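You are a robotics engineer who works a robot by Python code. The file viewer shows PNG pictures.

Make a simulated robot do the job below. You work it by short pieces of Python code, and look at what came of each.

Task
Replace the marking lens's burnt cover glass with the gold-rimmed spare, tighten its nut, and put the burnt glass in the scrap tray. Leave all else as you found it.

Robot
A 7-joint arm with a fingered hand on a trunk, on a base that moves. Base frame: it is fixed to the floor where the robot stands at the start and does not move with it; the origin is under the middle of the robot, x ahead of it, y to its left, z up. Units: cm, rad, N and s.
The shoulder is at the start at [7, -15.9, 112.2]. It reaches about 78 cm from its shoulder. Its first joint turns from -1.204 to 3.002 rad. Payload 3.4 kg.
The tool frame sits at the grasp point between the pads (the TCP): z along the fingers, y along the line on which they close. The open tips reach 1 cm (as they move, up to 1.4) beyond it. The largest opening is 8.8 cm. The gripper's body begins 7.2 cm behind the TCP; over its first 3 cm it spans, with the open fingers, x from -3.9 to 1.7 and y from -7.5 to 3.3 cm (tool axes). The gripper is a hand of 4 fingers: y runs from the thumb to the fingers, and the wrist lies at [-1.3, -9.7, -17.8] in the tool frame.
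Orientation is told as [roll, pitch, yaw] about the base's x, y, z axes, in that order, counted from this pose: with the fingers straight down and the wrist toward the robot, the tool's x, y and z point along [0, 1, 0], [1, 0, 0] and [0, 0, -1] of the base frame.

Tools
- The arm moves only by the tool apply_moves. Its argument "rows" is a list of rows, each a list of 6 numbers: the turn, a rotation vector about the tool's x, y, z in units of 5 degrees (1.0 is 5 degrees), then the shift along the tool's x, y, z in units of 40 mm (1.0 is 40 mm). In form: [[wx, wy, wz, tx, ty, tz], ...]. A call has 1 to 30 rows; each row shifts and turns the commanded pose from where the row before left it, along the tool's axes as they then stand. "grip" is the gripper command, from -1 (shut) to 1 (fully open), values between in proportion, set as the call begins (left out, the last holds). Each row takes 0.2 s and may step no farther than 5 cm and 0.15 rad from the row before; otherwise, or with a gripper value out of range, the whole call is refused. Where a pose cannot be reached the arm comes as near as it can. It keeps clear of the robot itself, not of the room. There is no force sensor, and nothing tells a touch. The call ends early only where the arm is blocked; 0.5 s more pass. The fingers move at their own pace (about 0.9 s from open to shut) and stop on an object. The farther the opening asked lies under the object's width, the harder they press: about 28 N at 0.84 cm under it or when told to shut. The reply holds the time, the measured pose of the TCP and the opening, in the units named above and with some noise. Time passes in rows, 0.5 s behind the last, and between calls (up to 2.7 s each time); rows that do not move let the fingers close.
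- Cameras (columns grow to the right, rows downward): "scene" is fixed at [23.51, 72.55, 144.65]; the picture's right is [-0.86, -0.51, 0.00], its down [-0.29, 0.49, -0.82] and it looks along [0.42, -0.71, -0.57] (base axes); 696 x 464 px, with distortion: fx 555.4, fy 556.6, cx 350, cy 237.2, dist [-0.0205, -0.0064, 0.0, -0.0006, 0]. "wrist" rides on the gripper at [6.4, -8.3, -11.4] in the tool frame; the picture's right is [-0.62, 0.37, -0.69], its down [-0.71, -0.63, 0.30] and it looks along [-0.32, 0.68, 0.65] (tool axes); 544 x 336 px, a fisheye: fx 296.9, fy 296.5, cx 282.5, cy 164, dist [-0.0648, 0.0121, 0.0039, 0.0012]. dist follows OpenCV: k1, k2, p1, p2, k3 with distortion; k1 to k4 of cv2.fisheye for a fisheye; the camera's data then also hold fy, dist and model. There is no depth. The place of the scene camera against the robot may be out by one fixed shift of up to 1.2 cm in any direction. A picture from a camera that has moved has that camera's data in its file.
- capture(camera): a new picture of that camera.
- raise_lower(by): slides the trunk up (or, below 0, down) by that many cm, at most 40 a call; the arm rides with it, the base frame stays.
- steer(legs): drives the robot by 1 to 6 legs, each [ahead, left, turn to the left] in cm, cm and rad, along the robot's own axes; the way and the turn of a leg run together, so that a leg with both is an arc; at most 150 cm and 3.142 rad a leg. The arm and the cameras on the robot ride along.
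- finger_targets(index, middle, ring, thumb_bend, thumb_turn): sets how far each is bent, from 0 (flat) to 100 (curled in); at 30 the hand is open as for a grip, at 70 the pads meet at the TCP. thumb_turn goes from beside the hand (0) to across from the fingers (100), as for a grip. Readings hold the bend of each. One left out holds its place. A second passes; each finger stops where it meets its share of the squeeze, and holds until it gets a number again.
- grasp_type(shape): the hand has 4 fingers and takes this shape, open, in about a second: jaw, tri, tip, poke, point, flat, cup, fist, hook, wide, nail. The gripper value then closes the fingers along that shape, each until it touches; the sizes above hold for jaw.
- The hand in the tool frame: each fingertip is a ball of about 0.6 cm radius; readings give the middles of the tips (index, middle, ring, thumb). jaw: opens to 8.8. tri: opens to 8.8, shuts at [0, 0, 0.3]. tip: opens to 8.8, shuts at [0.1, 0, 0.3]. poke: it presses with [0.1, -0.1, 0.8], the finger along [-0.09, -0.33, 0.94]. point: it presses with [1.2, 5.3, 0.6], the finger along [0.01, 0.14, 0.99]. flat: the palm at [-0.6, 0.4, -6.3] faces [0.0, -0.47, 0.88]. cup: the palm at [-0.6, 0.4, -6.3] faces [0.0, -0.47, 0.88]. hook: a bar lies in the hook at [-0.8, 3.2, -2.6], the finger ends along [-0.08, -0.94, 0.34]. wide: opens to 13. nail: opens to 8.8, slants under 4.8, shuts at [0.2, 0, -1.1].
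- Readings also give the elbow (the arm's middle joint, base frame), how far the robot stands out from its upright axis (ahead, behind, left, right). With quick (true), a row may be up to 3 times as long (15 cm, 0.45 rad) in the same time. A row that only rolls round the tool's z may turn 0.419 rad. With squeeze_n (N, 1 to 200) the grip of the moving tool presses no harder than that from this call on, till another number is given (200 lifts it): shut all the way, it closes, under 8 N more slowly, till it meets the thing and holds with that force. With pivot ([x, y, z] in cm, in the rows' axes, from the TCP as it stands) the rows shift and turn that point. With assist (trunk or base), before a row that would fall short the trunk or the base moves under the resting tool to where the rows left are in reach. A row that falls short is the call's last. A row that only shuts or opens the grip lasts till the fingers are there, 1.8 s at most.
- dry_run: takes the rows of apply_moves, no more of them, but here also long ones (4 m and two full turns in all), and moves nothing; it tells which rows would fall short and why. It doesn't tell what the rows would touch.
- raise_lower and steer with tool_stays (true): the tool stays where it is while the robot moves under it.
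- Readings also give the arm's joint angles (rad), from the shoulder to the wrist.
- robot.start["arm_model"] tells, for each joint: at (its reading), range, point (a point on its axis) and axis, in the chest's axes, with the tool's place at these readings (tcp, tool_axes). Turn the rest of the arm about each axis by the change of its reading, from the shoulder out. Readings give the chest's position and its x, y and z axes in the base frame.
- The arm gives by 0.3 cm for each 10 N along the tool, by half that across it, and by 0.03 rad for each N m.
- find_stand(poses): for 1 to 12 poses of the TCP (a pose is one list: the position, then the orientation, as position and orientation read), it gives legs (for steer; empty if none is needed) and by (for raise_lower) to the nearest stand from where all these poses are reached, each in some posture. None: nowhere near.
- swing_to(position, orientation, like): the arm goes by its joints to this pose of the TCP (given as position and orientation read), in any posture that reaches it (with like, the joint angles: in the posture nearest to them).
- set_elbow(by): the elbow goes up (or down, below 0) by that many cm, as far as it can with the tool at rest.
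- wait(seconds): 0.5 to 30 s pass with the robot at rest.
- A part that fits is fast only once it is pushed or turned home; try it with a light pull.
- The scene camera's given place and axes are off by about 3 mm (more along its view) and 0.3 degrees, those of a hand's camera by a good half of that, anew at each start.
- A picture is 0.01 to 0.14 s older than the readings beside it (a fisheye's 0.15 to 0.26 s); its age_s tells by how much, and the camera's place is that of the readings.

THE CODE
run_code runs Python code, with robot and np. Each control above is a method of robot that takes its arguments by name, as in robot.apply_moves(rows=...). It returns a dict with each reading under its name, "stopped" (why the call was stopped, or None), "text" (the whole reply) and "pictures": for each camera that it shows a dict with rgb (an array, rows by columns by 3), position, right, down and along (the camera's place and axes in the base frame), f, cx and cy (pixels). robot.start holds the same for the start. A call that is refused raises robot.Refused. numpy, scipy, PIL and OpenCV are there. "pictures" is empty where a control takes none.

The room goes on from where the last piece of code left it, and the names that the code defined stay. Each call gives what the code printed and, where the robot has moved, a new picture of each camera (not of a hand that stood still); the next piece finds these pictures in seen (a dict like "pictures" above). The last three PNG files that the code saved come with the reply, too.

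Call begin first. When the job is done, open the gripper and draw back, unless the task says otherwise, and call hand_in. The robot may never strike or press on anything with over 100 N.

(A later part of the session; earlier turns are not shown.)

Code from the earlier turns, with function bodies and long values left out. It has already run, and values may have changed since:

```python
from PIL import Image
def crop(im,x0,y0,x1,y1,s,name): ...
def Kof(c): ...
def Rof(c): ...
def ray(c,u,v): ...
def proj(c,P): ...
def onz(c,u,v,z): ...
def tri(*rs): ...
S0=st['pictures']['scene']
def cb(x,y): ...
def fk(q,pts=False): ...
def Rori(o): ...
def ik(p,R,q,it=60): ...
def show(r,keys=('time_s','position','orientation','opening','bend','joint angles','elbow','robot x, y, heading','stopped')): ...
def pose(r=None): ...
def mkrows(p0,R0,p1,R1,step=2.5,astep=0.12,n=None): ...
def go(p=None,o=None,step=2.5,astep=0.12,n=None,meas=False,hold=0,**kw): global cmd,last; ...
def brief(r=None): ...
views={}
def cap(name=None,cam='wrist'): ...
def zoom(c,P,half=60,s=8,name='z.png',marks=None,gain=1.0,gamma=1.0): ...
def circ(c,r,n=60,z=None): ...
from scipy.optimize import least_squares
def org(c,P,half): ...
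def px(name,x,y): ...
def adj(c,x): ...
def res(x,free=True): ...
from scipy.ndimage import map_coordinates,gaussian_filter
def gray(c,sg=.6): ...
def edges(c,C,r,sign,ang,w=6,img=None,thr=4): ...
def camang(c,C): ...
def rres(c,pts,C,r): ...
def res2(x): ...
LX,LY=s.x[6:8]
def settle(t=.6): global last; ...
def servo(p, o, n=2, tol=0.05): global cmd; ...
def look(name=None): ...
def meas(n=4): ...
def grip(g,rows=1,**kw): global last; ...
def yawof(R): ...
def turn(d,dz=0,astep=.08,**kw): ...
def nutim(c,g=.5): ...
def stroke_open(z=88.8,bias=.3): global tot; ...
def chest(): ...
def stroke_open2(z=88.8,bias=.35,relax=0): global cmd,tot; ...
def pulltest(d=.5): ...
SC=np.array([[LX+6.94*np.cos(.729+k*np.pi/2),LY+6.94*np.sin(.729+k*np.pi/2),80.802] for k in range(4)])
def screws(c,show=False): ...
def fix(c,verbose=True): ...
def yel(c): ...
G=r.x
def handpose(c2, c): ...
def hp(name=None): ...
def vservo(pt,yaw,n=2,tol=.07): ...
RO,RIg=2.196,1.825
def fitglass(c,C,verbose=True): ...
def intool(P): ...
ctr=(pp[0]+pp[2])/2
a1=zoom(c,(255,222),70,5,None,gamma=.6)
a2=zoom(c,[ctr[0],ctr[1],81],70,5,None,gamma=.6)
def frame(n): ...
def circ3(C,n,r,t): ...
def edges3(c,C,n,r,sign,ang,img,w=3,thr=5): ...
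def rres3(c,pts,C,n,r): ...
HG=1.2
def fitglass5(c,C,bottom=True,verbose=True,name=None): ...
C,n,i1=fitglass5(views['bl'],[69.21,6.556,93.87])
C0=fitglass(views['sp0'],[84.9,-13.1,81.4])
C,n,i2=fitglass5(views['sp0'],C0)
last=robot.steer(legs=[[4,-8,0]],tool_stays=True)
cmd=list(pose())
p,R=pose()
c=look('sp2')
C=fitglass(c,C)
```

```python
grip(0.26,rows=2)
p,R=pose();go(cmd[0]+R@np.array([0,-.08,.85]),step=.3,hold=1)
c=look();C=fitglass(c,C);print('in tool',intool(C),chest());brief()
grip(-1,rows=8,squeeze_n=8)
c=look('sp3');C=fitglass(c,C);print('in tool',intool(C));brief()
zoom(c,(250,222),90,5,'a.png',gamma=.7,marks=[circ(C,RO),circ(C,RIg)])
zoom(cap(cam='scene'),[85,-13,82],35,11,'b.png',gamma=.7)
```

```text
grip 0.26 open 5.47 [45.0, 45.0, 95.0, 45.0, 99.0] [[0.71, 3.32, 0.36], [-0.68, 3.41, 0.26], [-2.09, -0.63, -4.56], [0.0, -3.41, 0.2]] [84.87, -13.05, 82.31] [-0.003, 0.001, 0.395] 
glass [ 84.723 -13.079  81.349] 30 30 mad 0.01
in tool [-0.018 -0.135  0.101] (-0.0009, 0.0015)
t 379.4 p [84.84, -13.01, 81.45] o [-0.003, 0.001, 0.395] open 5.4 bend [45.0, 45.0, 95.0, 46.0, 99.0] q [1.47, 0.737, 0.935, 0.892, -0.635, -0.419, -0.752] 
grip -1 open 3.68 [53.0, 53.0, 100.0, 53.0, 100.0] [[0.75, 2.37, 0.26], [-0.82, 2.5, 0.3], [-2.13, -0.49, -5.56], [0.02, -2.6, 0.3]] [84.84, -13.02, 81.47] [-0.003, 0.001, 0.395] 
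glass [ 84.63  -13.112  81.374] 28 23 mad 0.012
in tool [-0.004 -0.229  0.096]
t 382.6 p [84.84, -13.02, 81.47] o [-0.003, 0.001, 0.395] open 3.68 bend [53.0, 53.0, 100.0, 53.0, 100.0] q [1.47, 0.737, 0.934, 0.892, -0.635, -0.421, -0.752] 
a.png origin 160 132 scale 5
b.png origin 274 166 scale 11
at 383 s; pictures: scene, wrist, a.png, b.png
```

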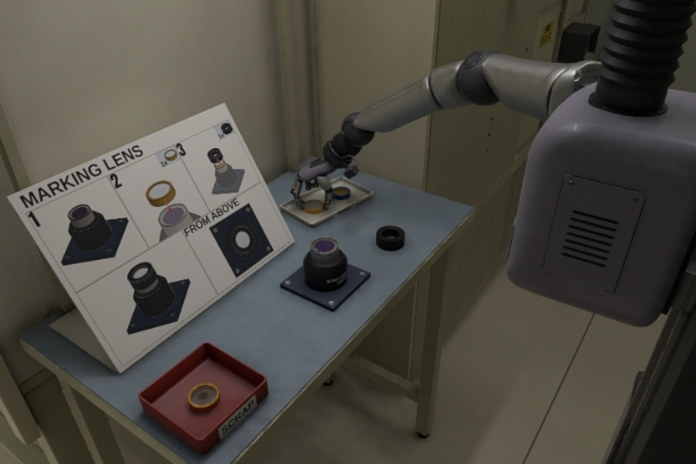

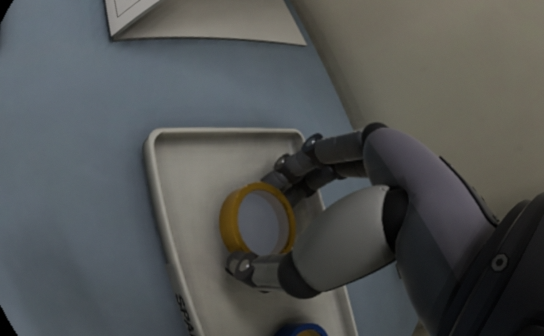

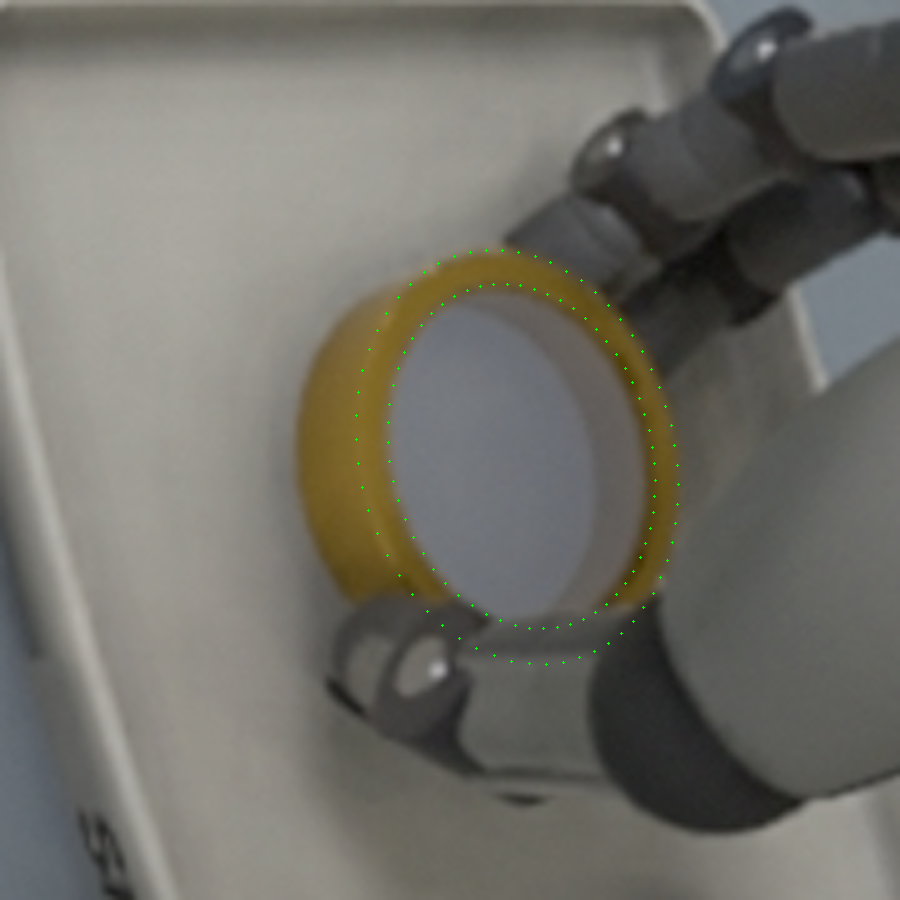

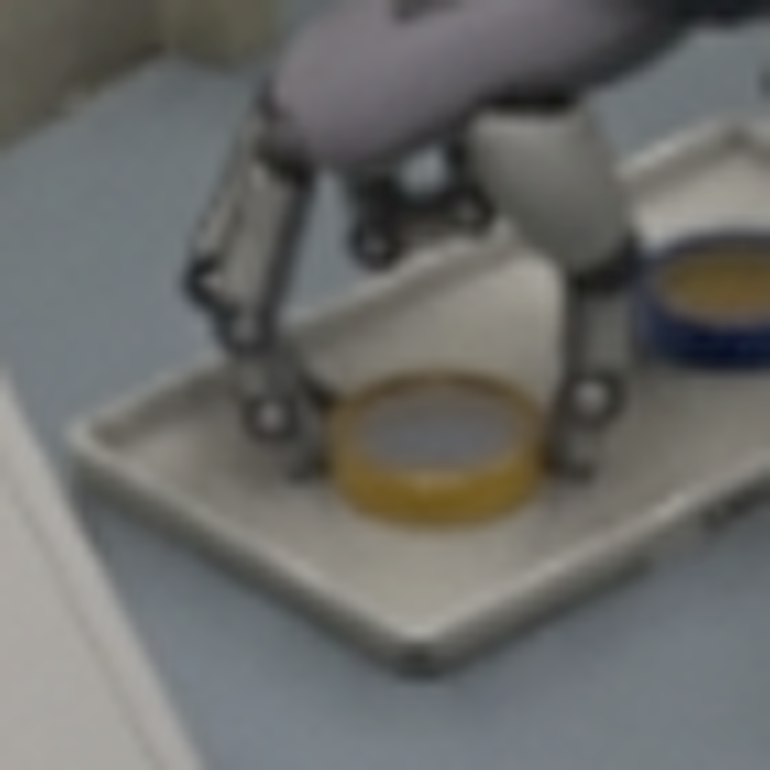

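```python
grip(0.2,rows=3)
p,R=pose();go(cmd[0]+R@np.array([0,-.12,.2]),hold=1)
c=look();C=fitglass(c,C);print('in tool',intool(C),chest());brief()
grip(-1,rows=8,squeeze_n=8)
c=look('sp3');C=fitglass(c,C);print('in tool',intool(C));brief()
go(cmd[0]+[0,0,1.0],step=.3);go(cmd[0]+[0,0,4.0],step=1)
c=look('sp4');C=fitglass(c,pose()[0]);print('in tool',intool(C));C5,n,im=fitglass5(c,C,name='a.png');print(intool(C5),pose()[1].T@n);brief()
zoom(cap(cam='scene'),[85,-13,84],35,11,'b.png',gamma=.7)
```

```text
grip 0.2 open 5.3 [46.0, 46.0, 95.0, 45.0, 100.0] [[0.81, 3.24, 0.27], [-0.77, 3.16, 0.28], [-2.02, -0.6, -4.77], [-0.1, -3.32, 0.31]] [84.84, -13.02, 81.45] [-0.003, 0.001, 0.395] 
glass [ 84.684 -13.045  81.367] 30 30 mad 0.012
in tool [ 0.054 -0.114  0.042] (-0.0004, 0.0012)
t 385.3 p [84.81, -13.05, 81.41] o [-0.008, -0.002, 0.399] open 5.31 bend [46.0, 46.0, 95.0, 45.0, 99.0] q [1.463, 0.738, 0.941, 0.89, -0.632, -0.417, -0.761] 
grip -1 open 3.57 [55.0, 55.0, 99.0, 52.0, 100.0] [[0.86, 2.18, 0.37], [-0.63, 2.26, 0.3], [-2.12, -0.49, -5.21], [0.08, -2.78, 0.29]] [84.84, -13.07, 81.42] [-0.005, -0.004, 0.395] 
glass [ 84.531 -13.172  81.345] 28 23 mad 0.007
in tool [ 0.025 -0.325  0.073]
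t 388.0 p [84.84, -13.07, 81.42] o [-0.005, -0.004, 0.395] open 3.57 bend [55.0, 55.0, 100.0, 52.0, 100.0] q [1.464, 0.737, 0.941, 0.888, -0.632, -0.419, -0.759] 
glass [ 84.618 -13.223  86.343] 27 23 mad 0.002
in tool [ 0.079 -0.197 -0.153]
glass5 [ 84.869 -13.275  86.059] normal [-0.035  0.005  0.999] 32 27 18 mad 0.014
a.png origin 209 170 scale 8
[-0.066  0.015  0.131] [ 0.015 -0.031 -0.999]
t 391.1 p [84.83, -13.22, 86.19] o [-0.003, 0.001, 0.397] open 3.55 bend [55.0, 55.0, 100.0, 51.0, 100.0] q [1.662, 0.784, 0.81, 1.038, -0.688, -0.435, -0.63] 
b.png origin 274 158 scale 11
at 391 s; pictures: scene, wrist, a.png, b.png
```

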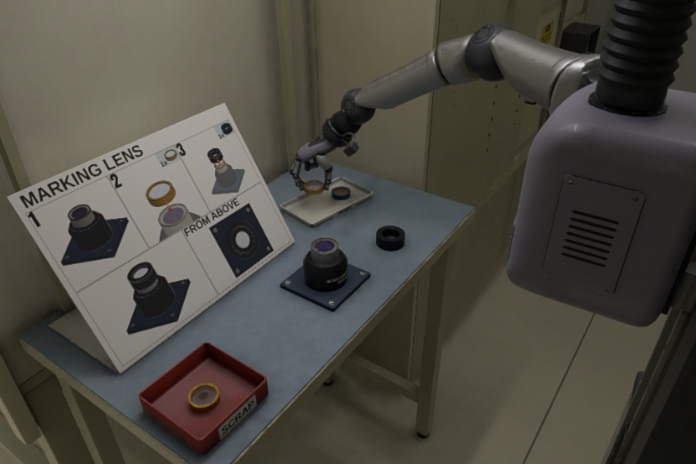

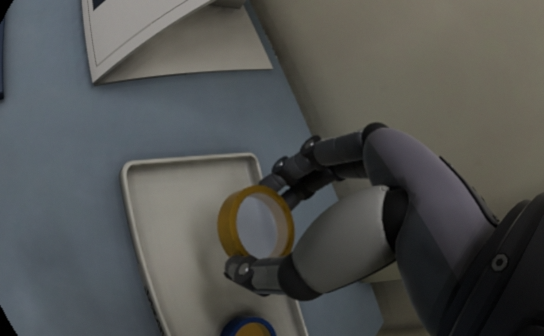

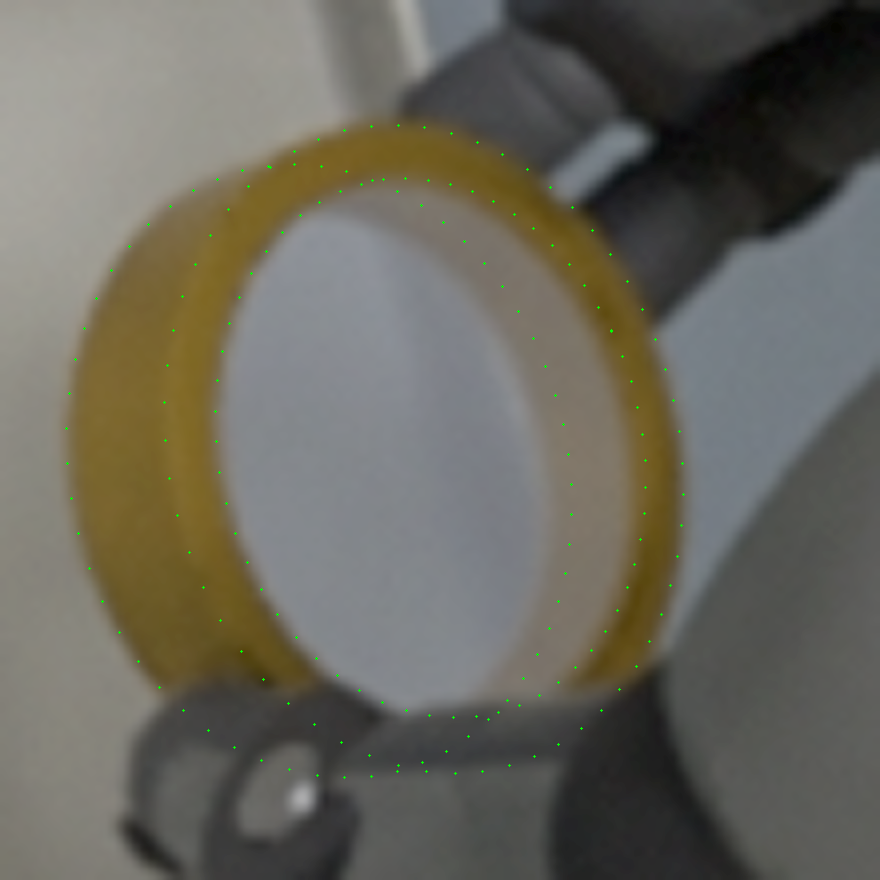

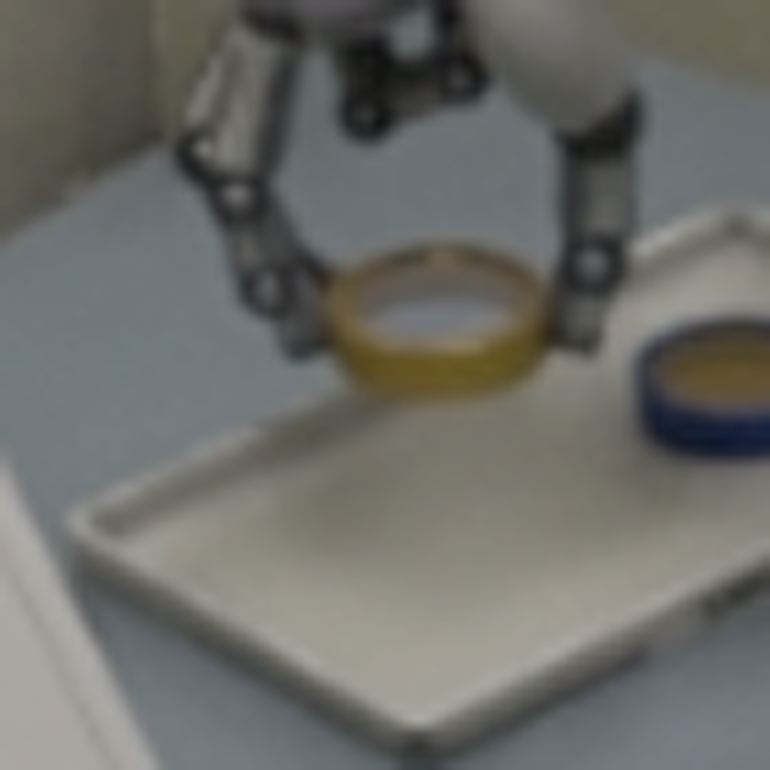

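```python
go([78,-11,94],0.5,step=1.6);go([LX,LY,94],0.9,step=1.6);brief()
p,R,c=hp('p0');C=fitglass(c,p);print(C)
go(cmd[0]+(np.array([LX,LY,91.3])-C),step=.8)
p,R,c=hp('p1');C=fitglass(c,p);C5,n,im=fitglass5(c,C)
zoom(c,(235,225),70,7,'a.png',gamma=.6,marks=[circ(C,RO),circ([LX,LY,88.2],2.45),circ([LX,LY,88.2],2.25)])
zoom(cap('ps1','scene'),[LX,LY,89],30,14,'b.png',gamma=.6)
```

```text
t 396.9 p [69.01, 6.81, 94.08] o [0.0, 0.002, 0.897] open 3.54 bend [55.0, 55.0, 100.0, 54.0, 100.0] q [2.293, 0.644, 0.37, 2.011, -1.011, -0.113, -0.232] 
TCP by picture [69.004  6.716 94.183] [0.001 0.002 0.898] read [69.02, 6.82, 94.07] [0.0, 0.002, 0.897] screws 4
glass [68.8    6.551 94.012] 27 26 mad 0.015
[68.8    6.551 94.012]
TCP by picture [69.16   6.583 91.289] [0.004 0.001 0.898] read [69.15, 6.54, 91.22] [0.0, 0.002, 0.897] screws 3
glass [69.01   6.456 91.215] 28 26 mad 0.013
glass5 [69.078  6.473 91.137] normal [-0.01  -0.003  1.   ] 31 30 15 mad 0.011
a.png origin 165 155 scale 7
b.png origin 291 210 scale 14
at 399 s; pictures: scene, wrist, a.png, b.png
```

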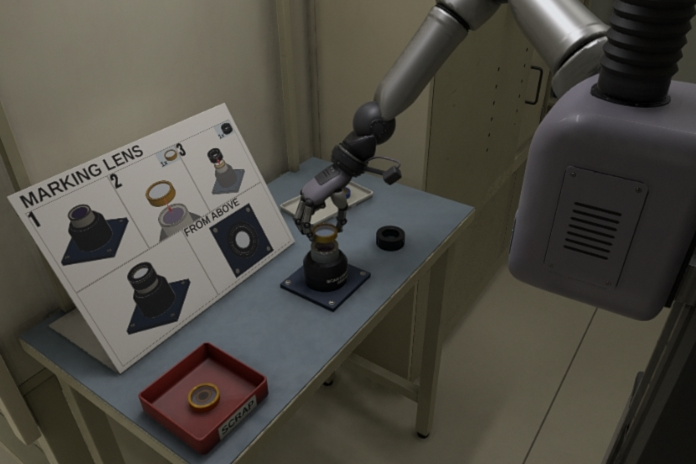

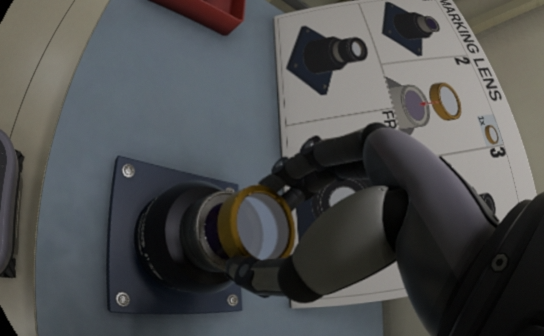

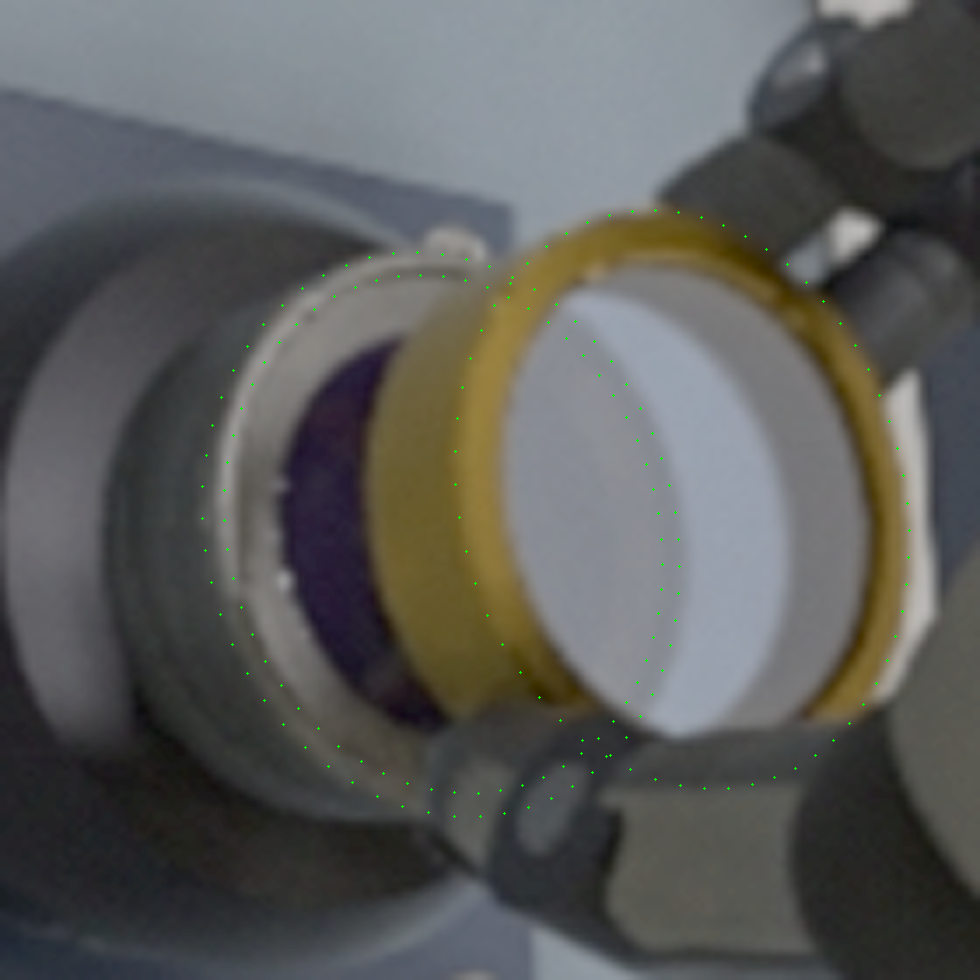

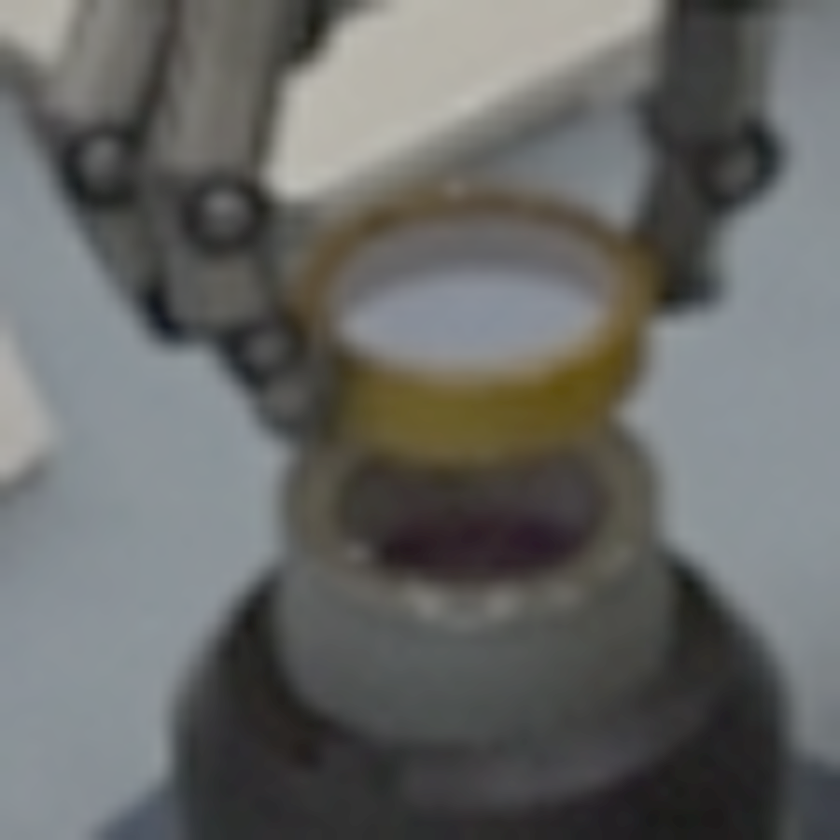

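```python
# neck geometry from the views with the seat open
def purple(c):
    a=c['rgb'].astype(float);return gaussian_filter(a[...,1],.6)
NV=[fix(views['bl'],False),views['p0'],views['p1']]
Cn=np.array([LX,LY,88.0]);data=[]
for c in NV:
    a=camang(c,Cn);g=purple(c)
    e1=edges(c,Cn,1.7,1,a+np.linspace(-1.4,1.4,30),img=g,w=4,thr=4)
    e2=edges(c,Cn+[0,0,.15],2.4,-1,a+np.linspace(-1.6,.6,30),img=g,w=3,thr=4)
    data.append((c,e1,e2))
r=least_squares(lambda x:np.concatenate([np.r_[rres(c,e1,[x[0],x[1],x[2]],x[3]),rres(c,e2,[x[0],x[1],x[4]],x[5])] for c,e1,e2 in data]+[[(x[0]-LX)*.3,(x[1]-LY)*.3]]),[LX,LY,88,1.7,88.15,2.4],loss='cauchy',f_scale=.03)
print(r.x,np.median(abs(r.fun)),[(len(a),len(b)) for c,a,b in data]);NK=r.x
ims=[zoom(c,[LX,LY,88],45,7,None,gamma=.6,marks=[circ(NK[:3],NK[3]),circ([NK[0],NK[1],NK[4]],NK[5])]) for c in NV[:2]]
ims.append(zoom(views['p0'],[LX,LY,88],45,7,None,gamma=.6))
Image.fromarray(np.hstack(ims)).save('a.png')
# scene camera against the seated burnt glass
sb=views['sb']
def sfit(c,C,z=None,w=2.5,ang=None):
    C=np.array(C,float);Y=yel(c)
    for it in range(3):
        a=camang(c,C)
        e1=edges(c,C,RO,-1,a+np.pi+np.linspace(-1.5,1.5,40),img=Y,w=w if it else 4,thr=3)
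        e3=edges(c,C-[0,0,.9],RO,-1,a+np.linspace(-1.2,1.2,30),img=Y,w=w if it else 4,thr=3)
        r=least_squares(lambda x:np.r_[rres(c,e1,[x[0],x[1],C[2]],x[2])],[C[0],C[1],RO],loss='cauchy',f_scale=.05);C[:2]=r.x[:2]
    return C,r.x[2],len(e1)
print(sfit(sb,[68.4,6.8,89.19]))
def scrS(c):
    g=gray(c,.5);out=[]
    for p in [cb(193,857),cb(500,997),cb(718,793)]:
        p=np.array(p)
        for it in range(3):
            x0,y0=int(round(p[0])),int(round(p[1]));w=4
            pa=g[y0-w:y0+w+1,x0-w:x0+w+1];Y,X=np.mgrid[y0-w:y0+w+1,x0-w:x0+w+1];D=np.hypot(X-p[0],(Y-p[1])*1.2)
            bg=np.median(pa[D>3.5]);m=np.clip((pa-bg)/25-.3,0,1)*(D<3.5);p=np.array([(m*X).sum(),(m*Y).sum()])/m.sum()
        out.append(p)
    return np.array(out)
ps=np.mean([scrS(S0),scrS(sb)],0)
r=least_squares(lambda x:np.r_[(proj(adj(S0,x),SC[:3])-ps).ravel()/.2,x[:3]/.8,x[3:]/.005],np.zeros(6));SCAL=r.x;print(SCAL,r.fun[:6]*.2,adj(S0,SCAL)['position']-S0['position'])
c=adj(sb,SCAL);print(sfit(c,[LX,LY,89.19]))
c2=adj(views['ps1'],SCAL)
Image.fromarray(np.hstack([zoom(c,[LX,LY,89],28,15,None,gamma=.6,marks=[circ(G[:3],RO),circ([LX,LY,88.15],2.42),circ([LX,LY,86.1],2.42)]),zoom(c2,[LX,LY,89],28,15,None,gamma=.6,marks=[circ(C,RO),circ([LX,LY,88.15],2.42)])])).save('b.png')
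```

```text
[68.968  6.586 88.085  1.792 88.291  2.473] 0.012592741610236047 [(30, 27), (30, 27), (29, 26)]
(array([68.449,  6.236, 89.19 ]), np.float64(2.167161740924467), 40)
[-0.24  -0.312  0.181  0.003  0.002 -0.   ] [-0.091  0.073  0.066 -0.206  0.02   0.142] [ 0.373 -0.157  0.154]
(array([68.866,  6.397, 89.19 ]), np.float64(2.1616192765405815), 40)
at 399 s; pictures: a.png, b.png
```

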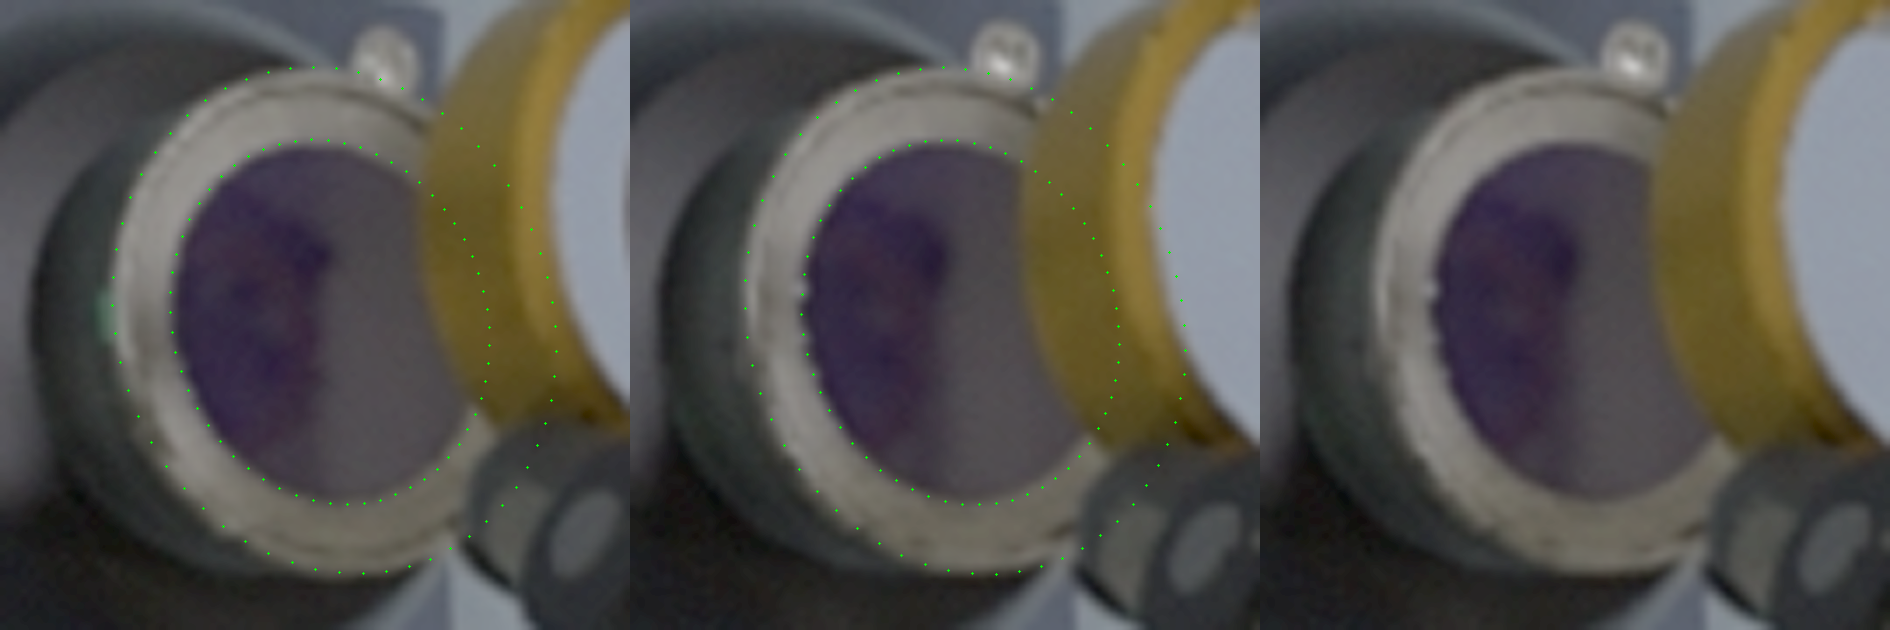

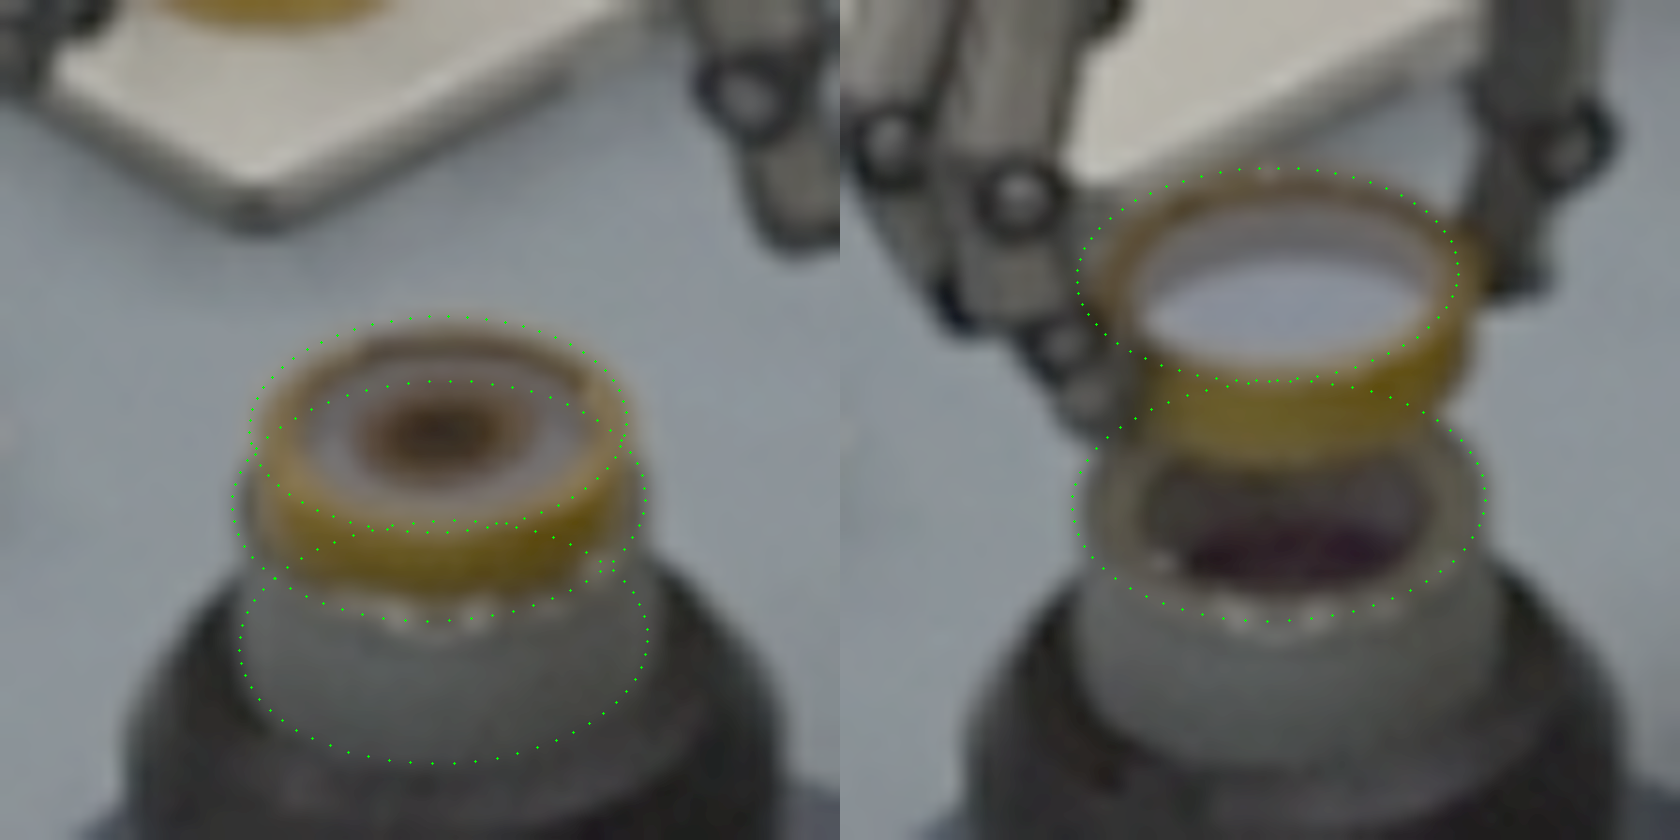

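```python
def fix2(c,verbose=False):
    # camera pose against screws and the visible near edge of the neck's lip
    c=fix(c,False);sc=screws(c);Cn=np.array([NK[0],NK[1],NK[4]]);a=camang(c,Cn)
    e2=edges(c,Cn,NK[5],-1,a+np.linspace(-1.7,.3,40),img=purple(c),w=2.5,thr=4)
    f=lambda x:np.r_[np.concatenate([(proj(adj(c,x),SC[k])[0]-p)/.3 for k,p in sc]),rres(adj(c,x),e2,Cn,NK[5])/.04,x[:3]/.1,x[3:]/.003]
    r=least_squares(f,np.zeros(6),loss='soft_l1');c2=adj(c,r.x)
    if verbose:print('fix2',len(sc),len(e2),c2['position']-c['position'])
    return c2
for nme in ('burnt_pre','b0','burnt_grip'):
    print(nme);c=fix2(views[nme],True);fitglass(c,[LX,LY,89.2])
c=fix2(views['p1'],True);C=fitglass(c,[LX,LY,91.2])
go(cmd[0]+[-.15,.1,-1.35],step=.4)
def both(name,zg):
    c=fix2(look(),True);views[name]=c;C=fitglass(c,[LX,LY,zg]);s=adj(cap(cam='scene'),SCAL);views[name+'s']=s;print('read',last['position'],last['orientation'],chest(),last['opening'])
    r0=fix2(views['burnt_pre'])
    top=np.hstack([zoom(r0,[LX,LY,88.5],60,7,None,gamma=.6),zoom(c,[LX,LY,88.5],60,7,None,gamma=.6,marks=[circ(C,RO),circ([NK[0],NK[1],NK[4]],NK[5])])])
    Gs=np.array([68.866,6.397,89.19])
    bot=np.hstack([zoom(adj(sb,SCAL),[LX,LY,89],21,20,None,gamma=.6,marks=[circ(Gs,2.16),circ(Gs-[0,0,1],2.16)]),zoom(s,[LX,LY,89],21,20,None,gamma=.6,marks=[circ(Gs,2.16,z=C[2]),circ(Gs,2.16,z=C[2]-1.2)])])
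    Image.fromarray(np.vstack([top,bot])).save('a.png');return C
C=both('p2',89.85)
```

```text
burnt_pre
fix2 2 37 [-0.027 -0.035 -0.133]
glass [68.854  6.475 89.319] 30 30 mad 0.012
b0
fix2 3 39 [-0.014 -0.072  0.001]
glass [68.913  6.512 89.261] 30 30 mad 0.001
burnt_grip
fix2 3 40 [-0.003 -0.021 -0.038]
glass [69.107  6.644 89.14 ] 29 23 mad 0.009
fix2 3 34 [-0.02   0.013 -0.043]
glass [69.019  6.455 91.192] 27 26 mad 0.014
fix2 3 25 [ 0.034 -0.005 -0.024]
glass [68.774  6.563 89.882] 26 22 mad 0.003
read [68.93, 6.81, 90.06] [0.0, 0.003, 0.897] (-0.0007, 0.0012) 3.55
at 401 s; pictures: scene, wrist, a.png
```

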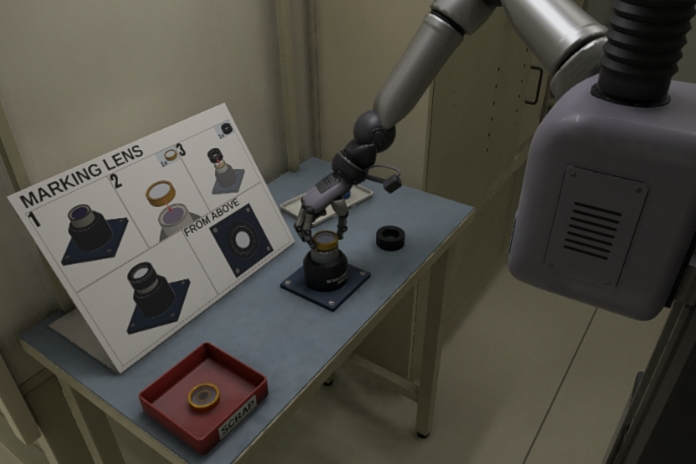

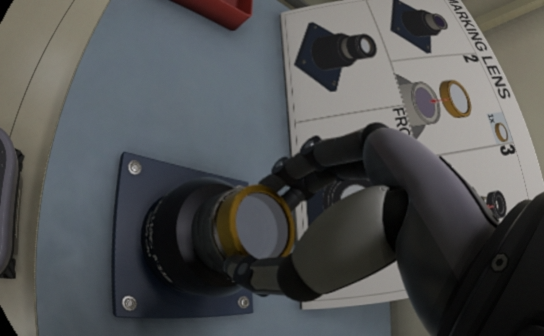

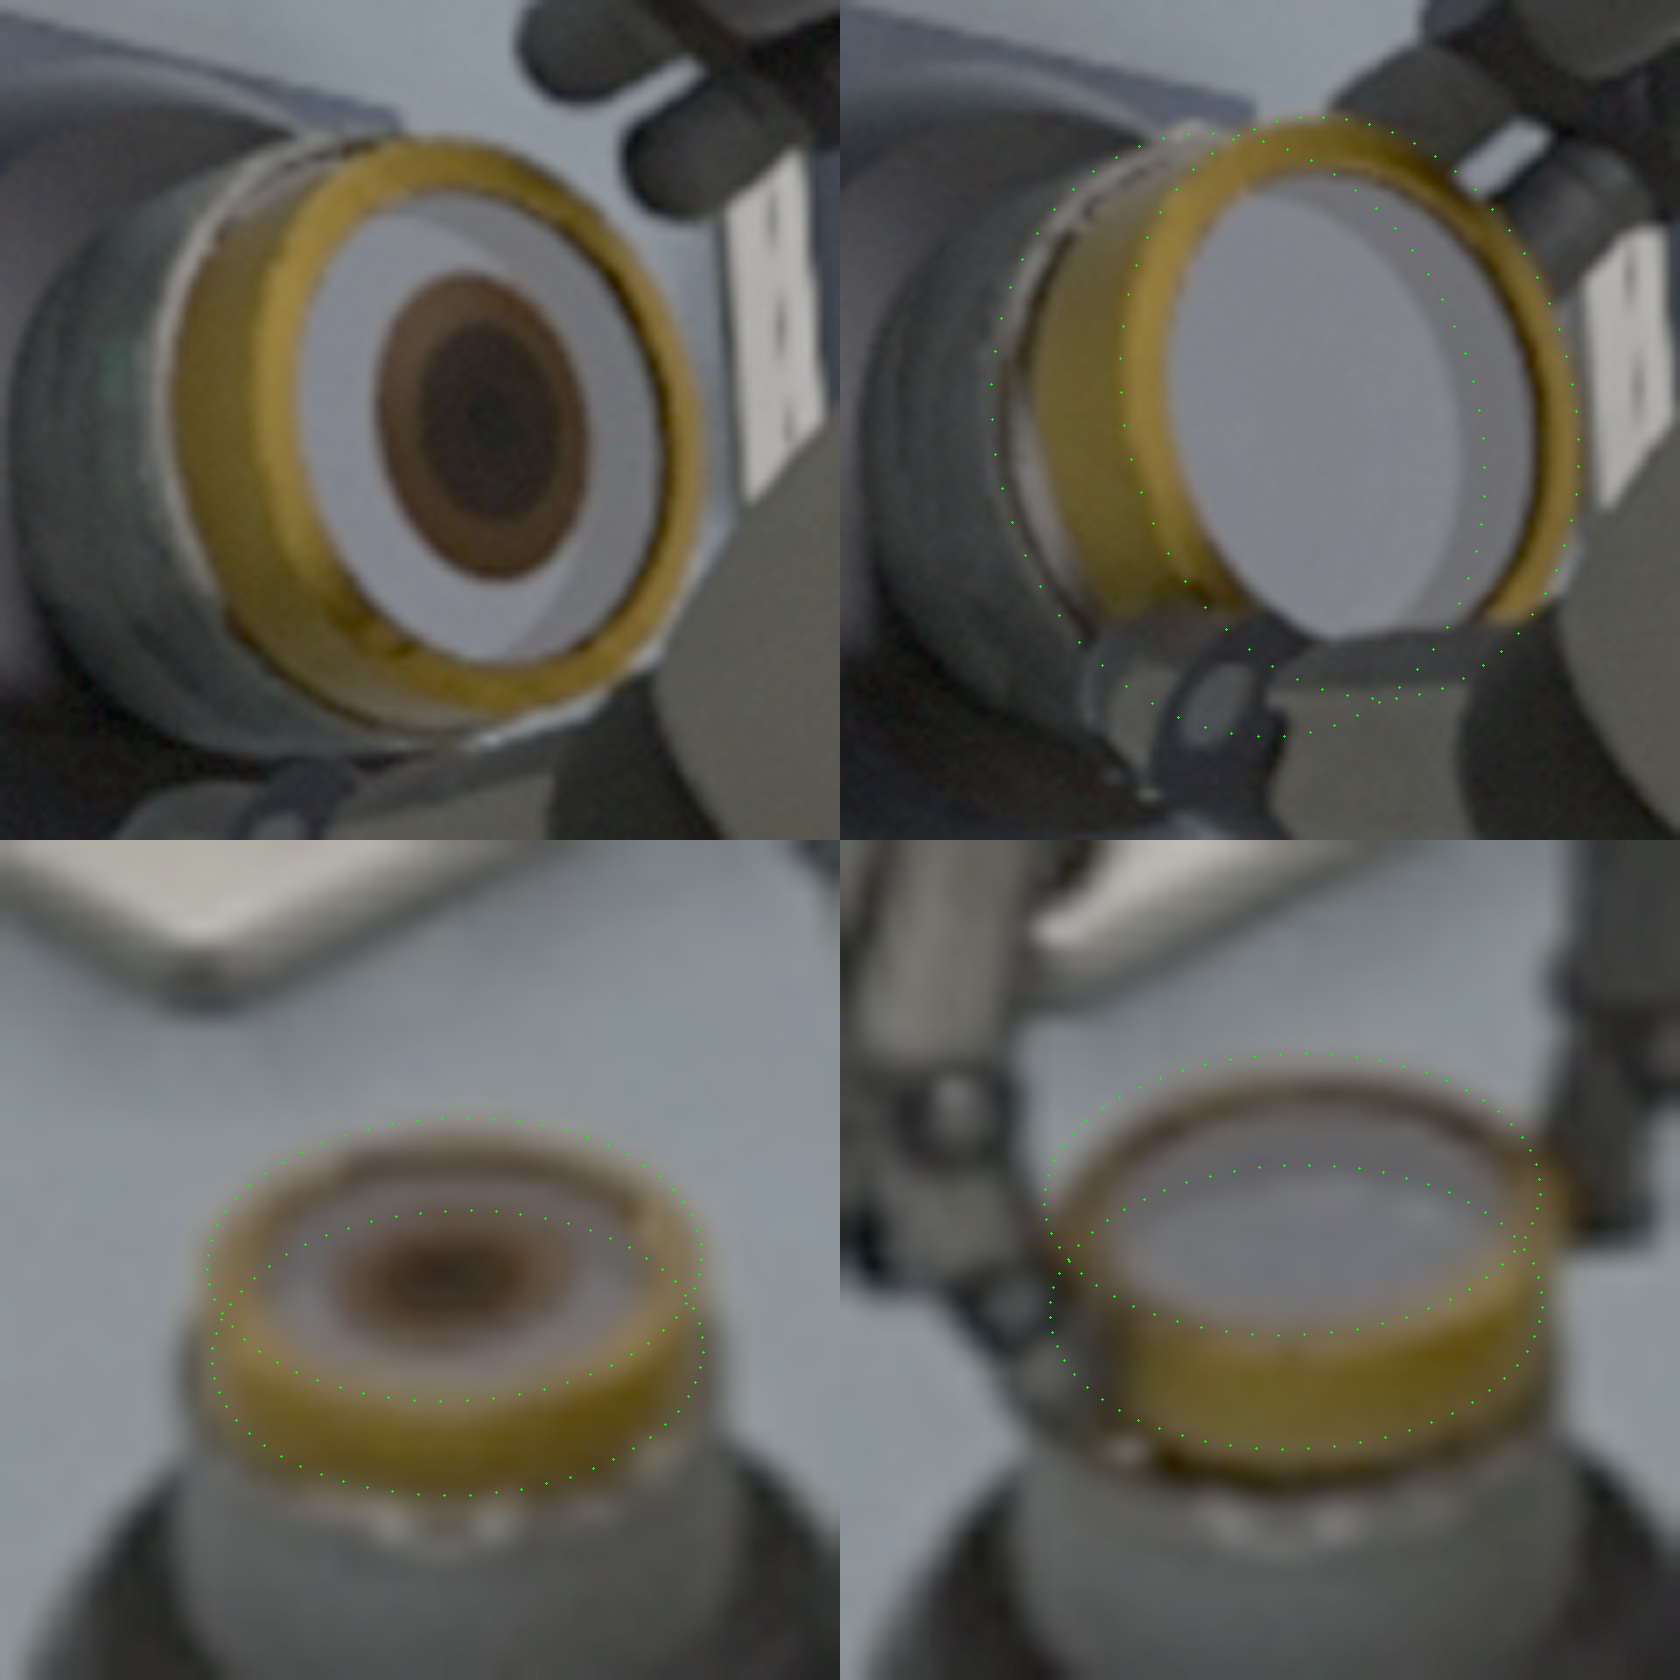

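```python
go(cmd[0]+[.22,.03,-.1],hold=1)
C=both('p3',89.75)
```

```text
fix2 3 39 [ 0.037 -0.001 -0.078]
glass [69.083  6.569 89.731] 28 23 mad 0.013
read [69.1, 6.57, 89.77] [0.001, 0.002, 0.896] (-0.0007, 0.0012) 3.55
at 402 s; pictures: scene, wrist, a.png
```

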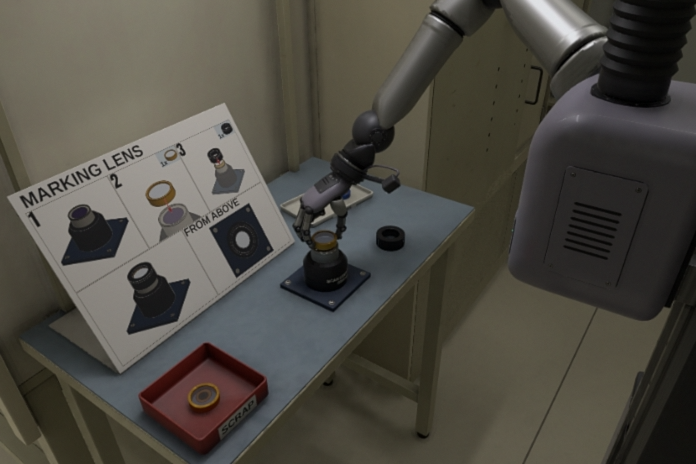

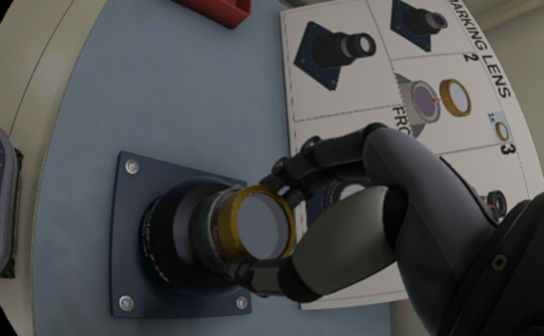

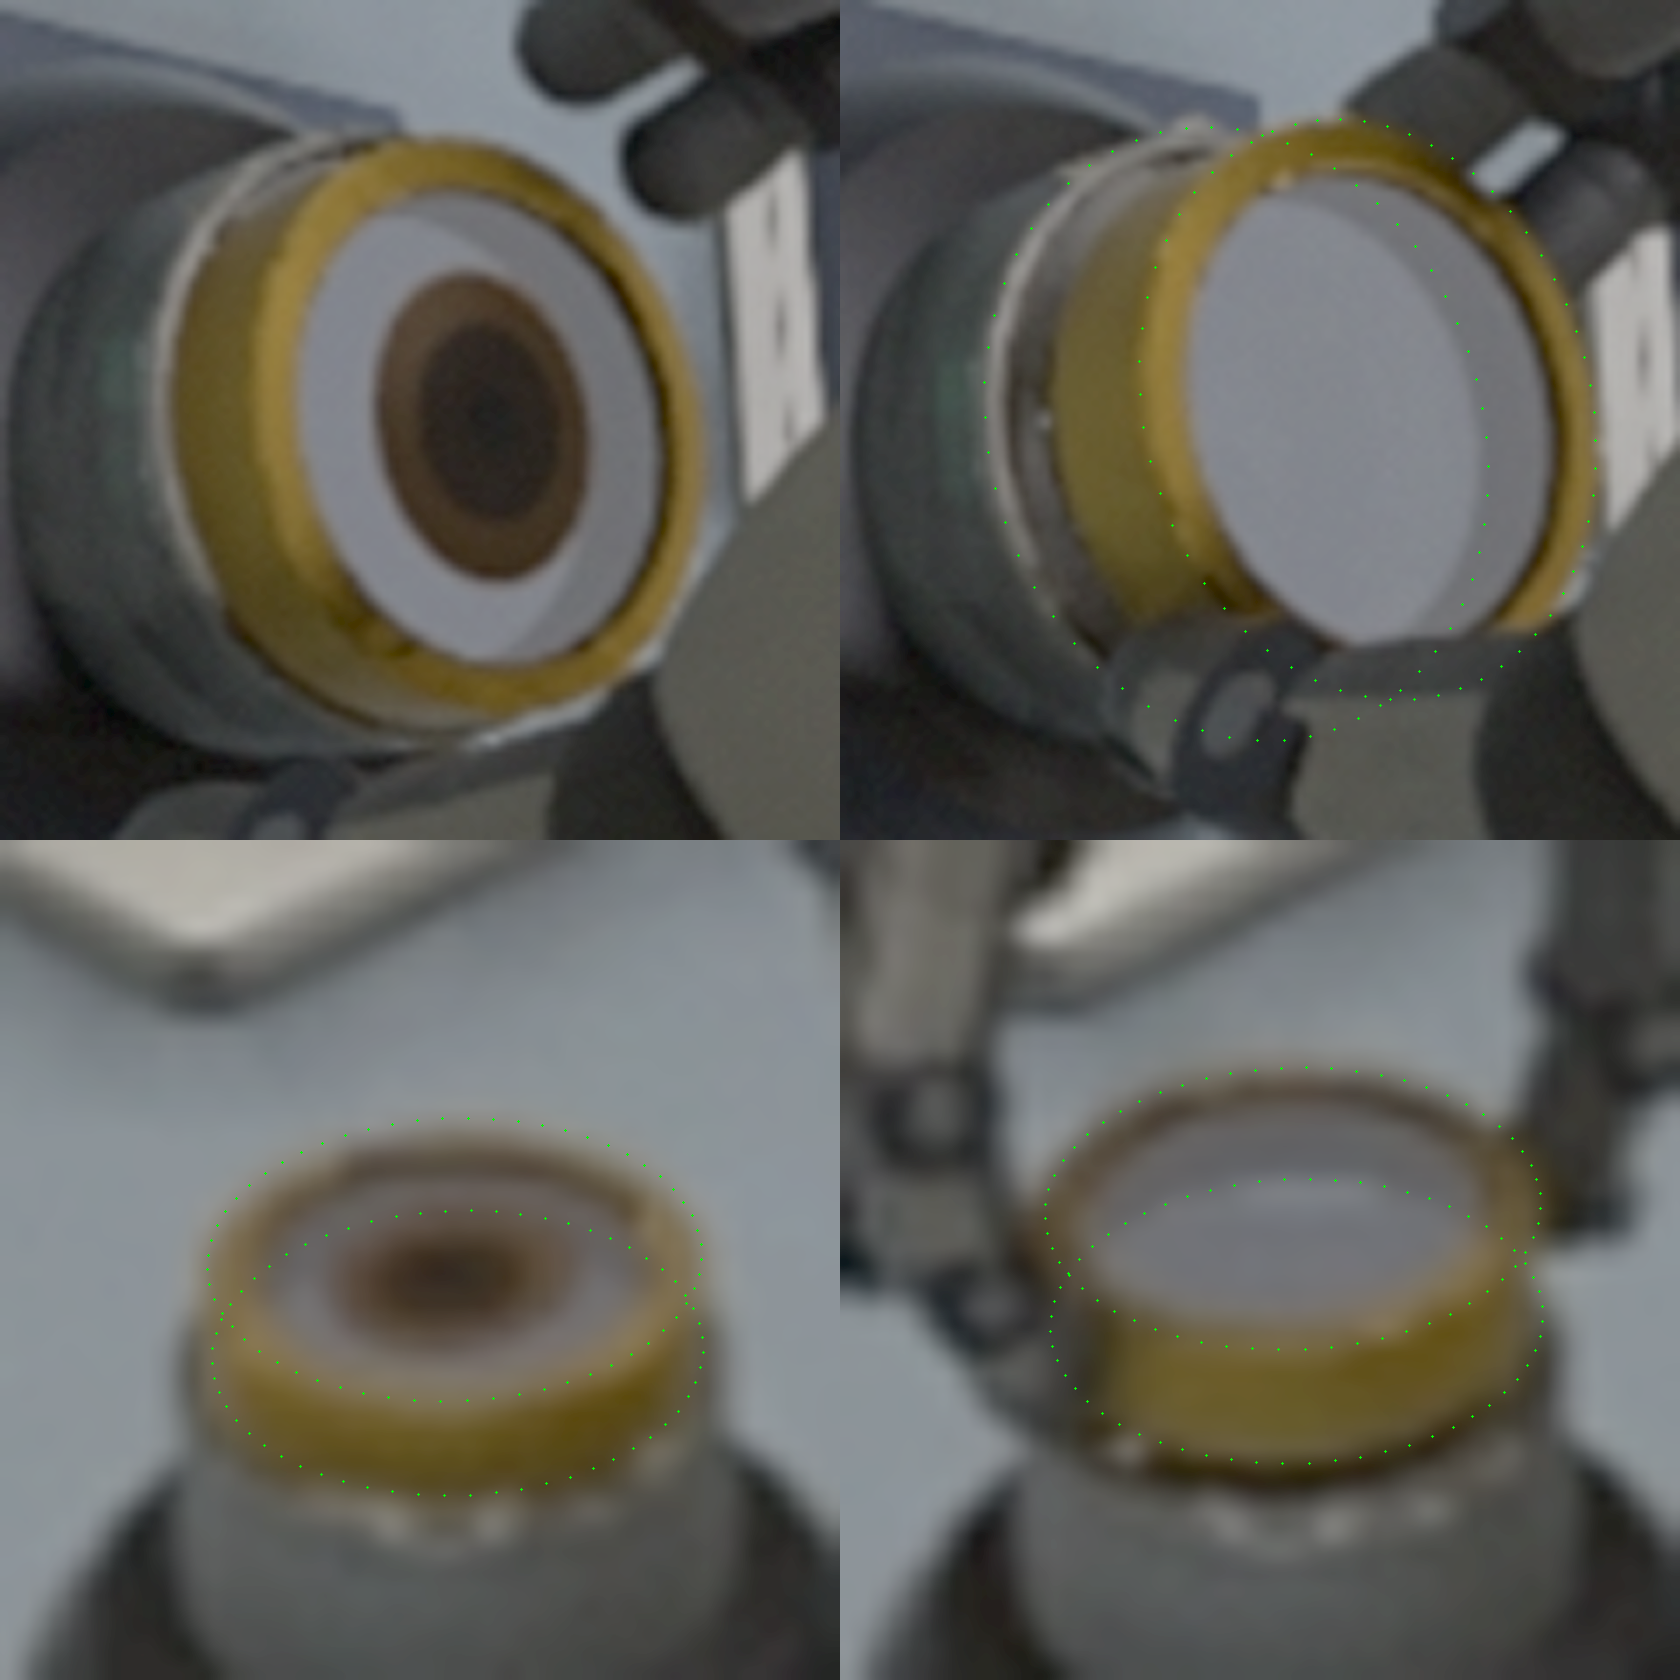

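```python
go(cmd[0]+[-.04,0,-.3],n=2,hold=1)
C=both('p4',89.45)
go(cmd[0]+[0,0,-.27],n=2,hold=1)
C=both('p5',89.25)
```

```text
fix2 3 40 [ 0.012  0.03  -0.111]
glass [69.049  6.61  89.419] 28 23 mad 0.011
read [69.1, 6.72, 89.63] [0.0, 0.002, 0.897] (-0.0007, 0.0011) 3.55
fix2 3 40 [ 0.022  0.    -0.079]
glass [68.955  6.572 89.395] 27 23 mad 0.014
read [68.96, 6.73, 89.28] [-0.001, -0.002, 0.898] (-0.0004, 0.001) 3.55
at 405 s; pictures: scene, wrist, a.png
```

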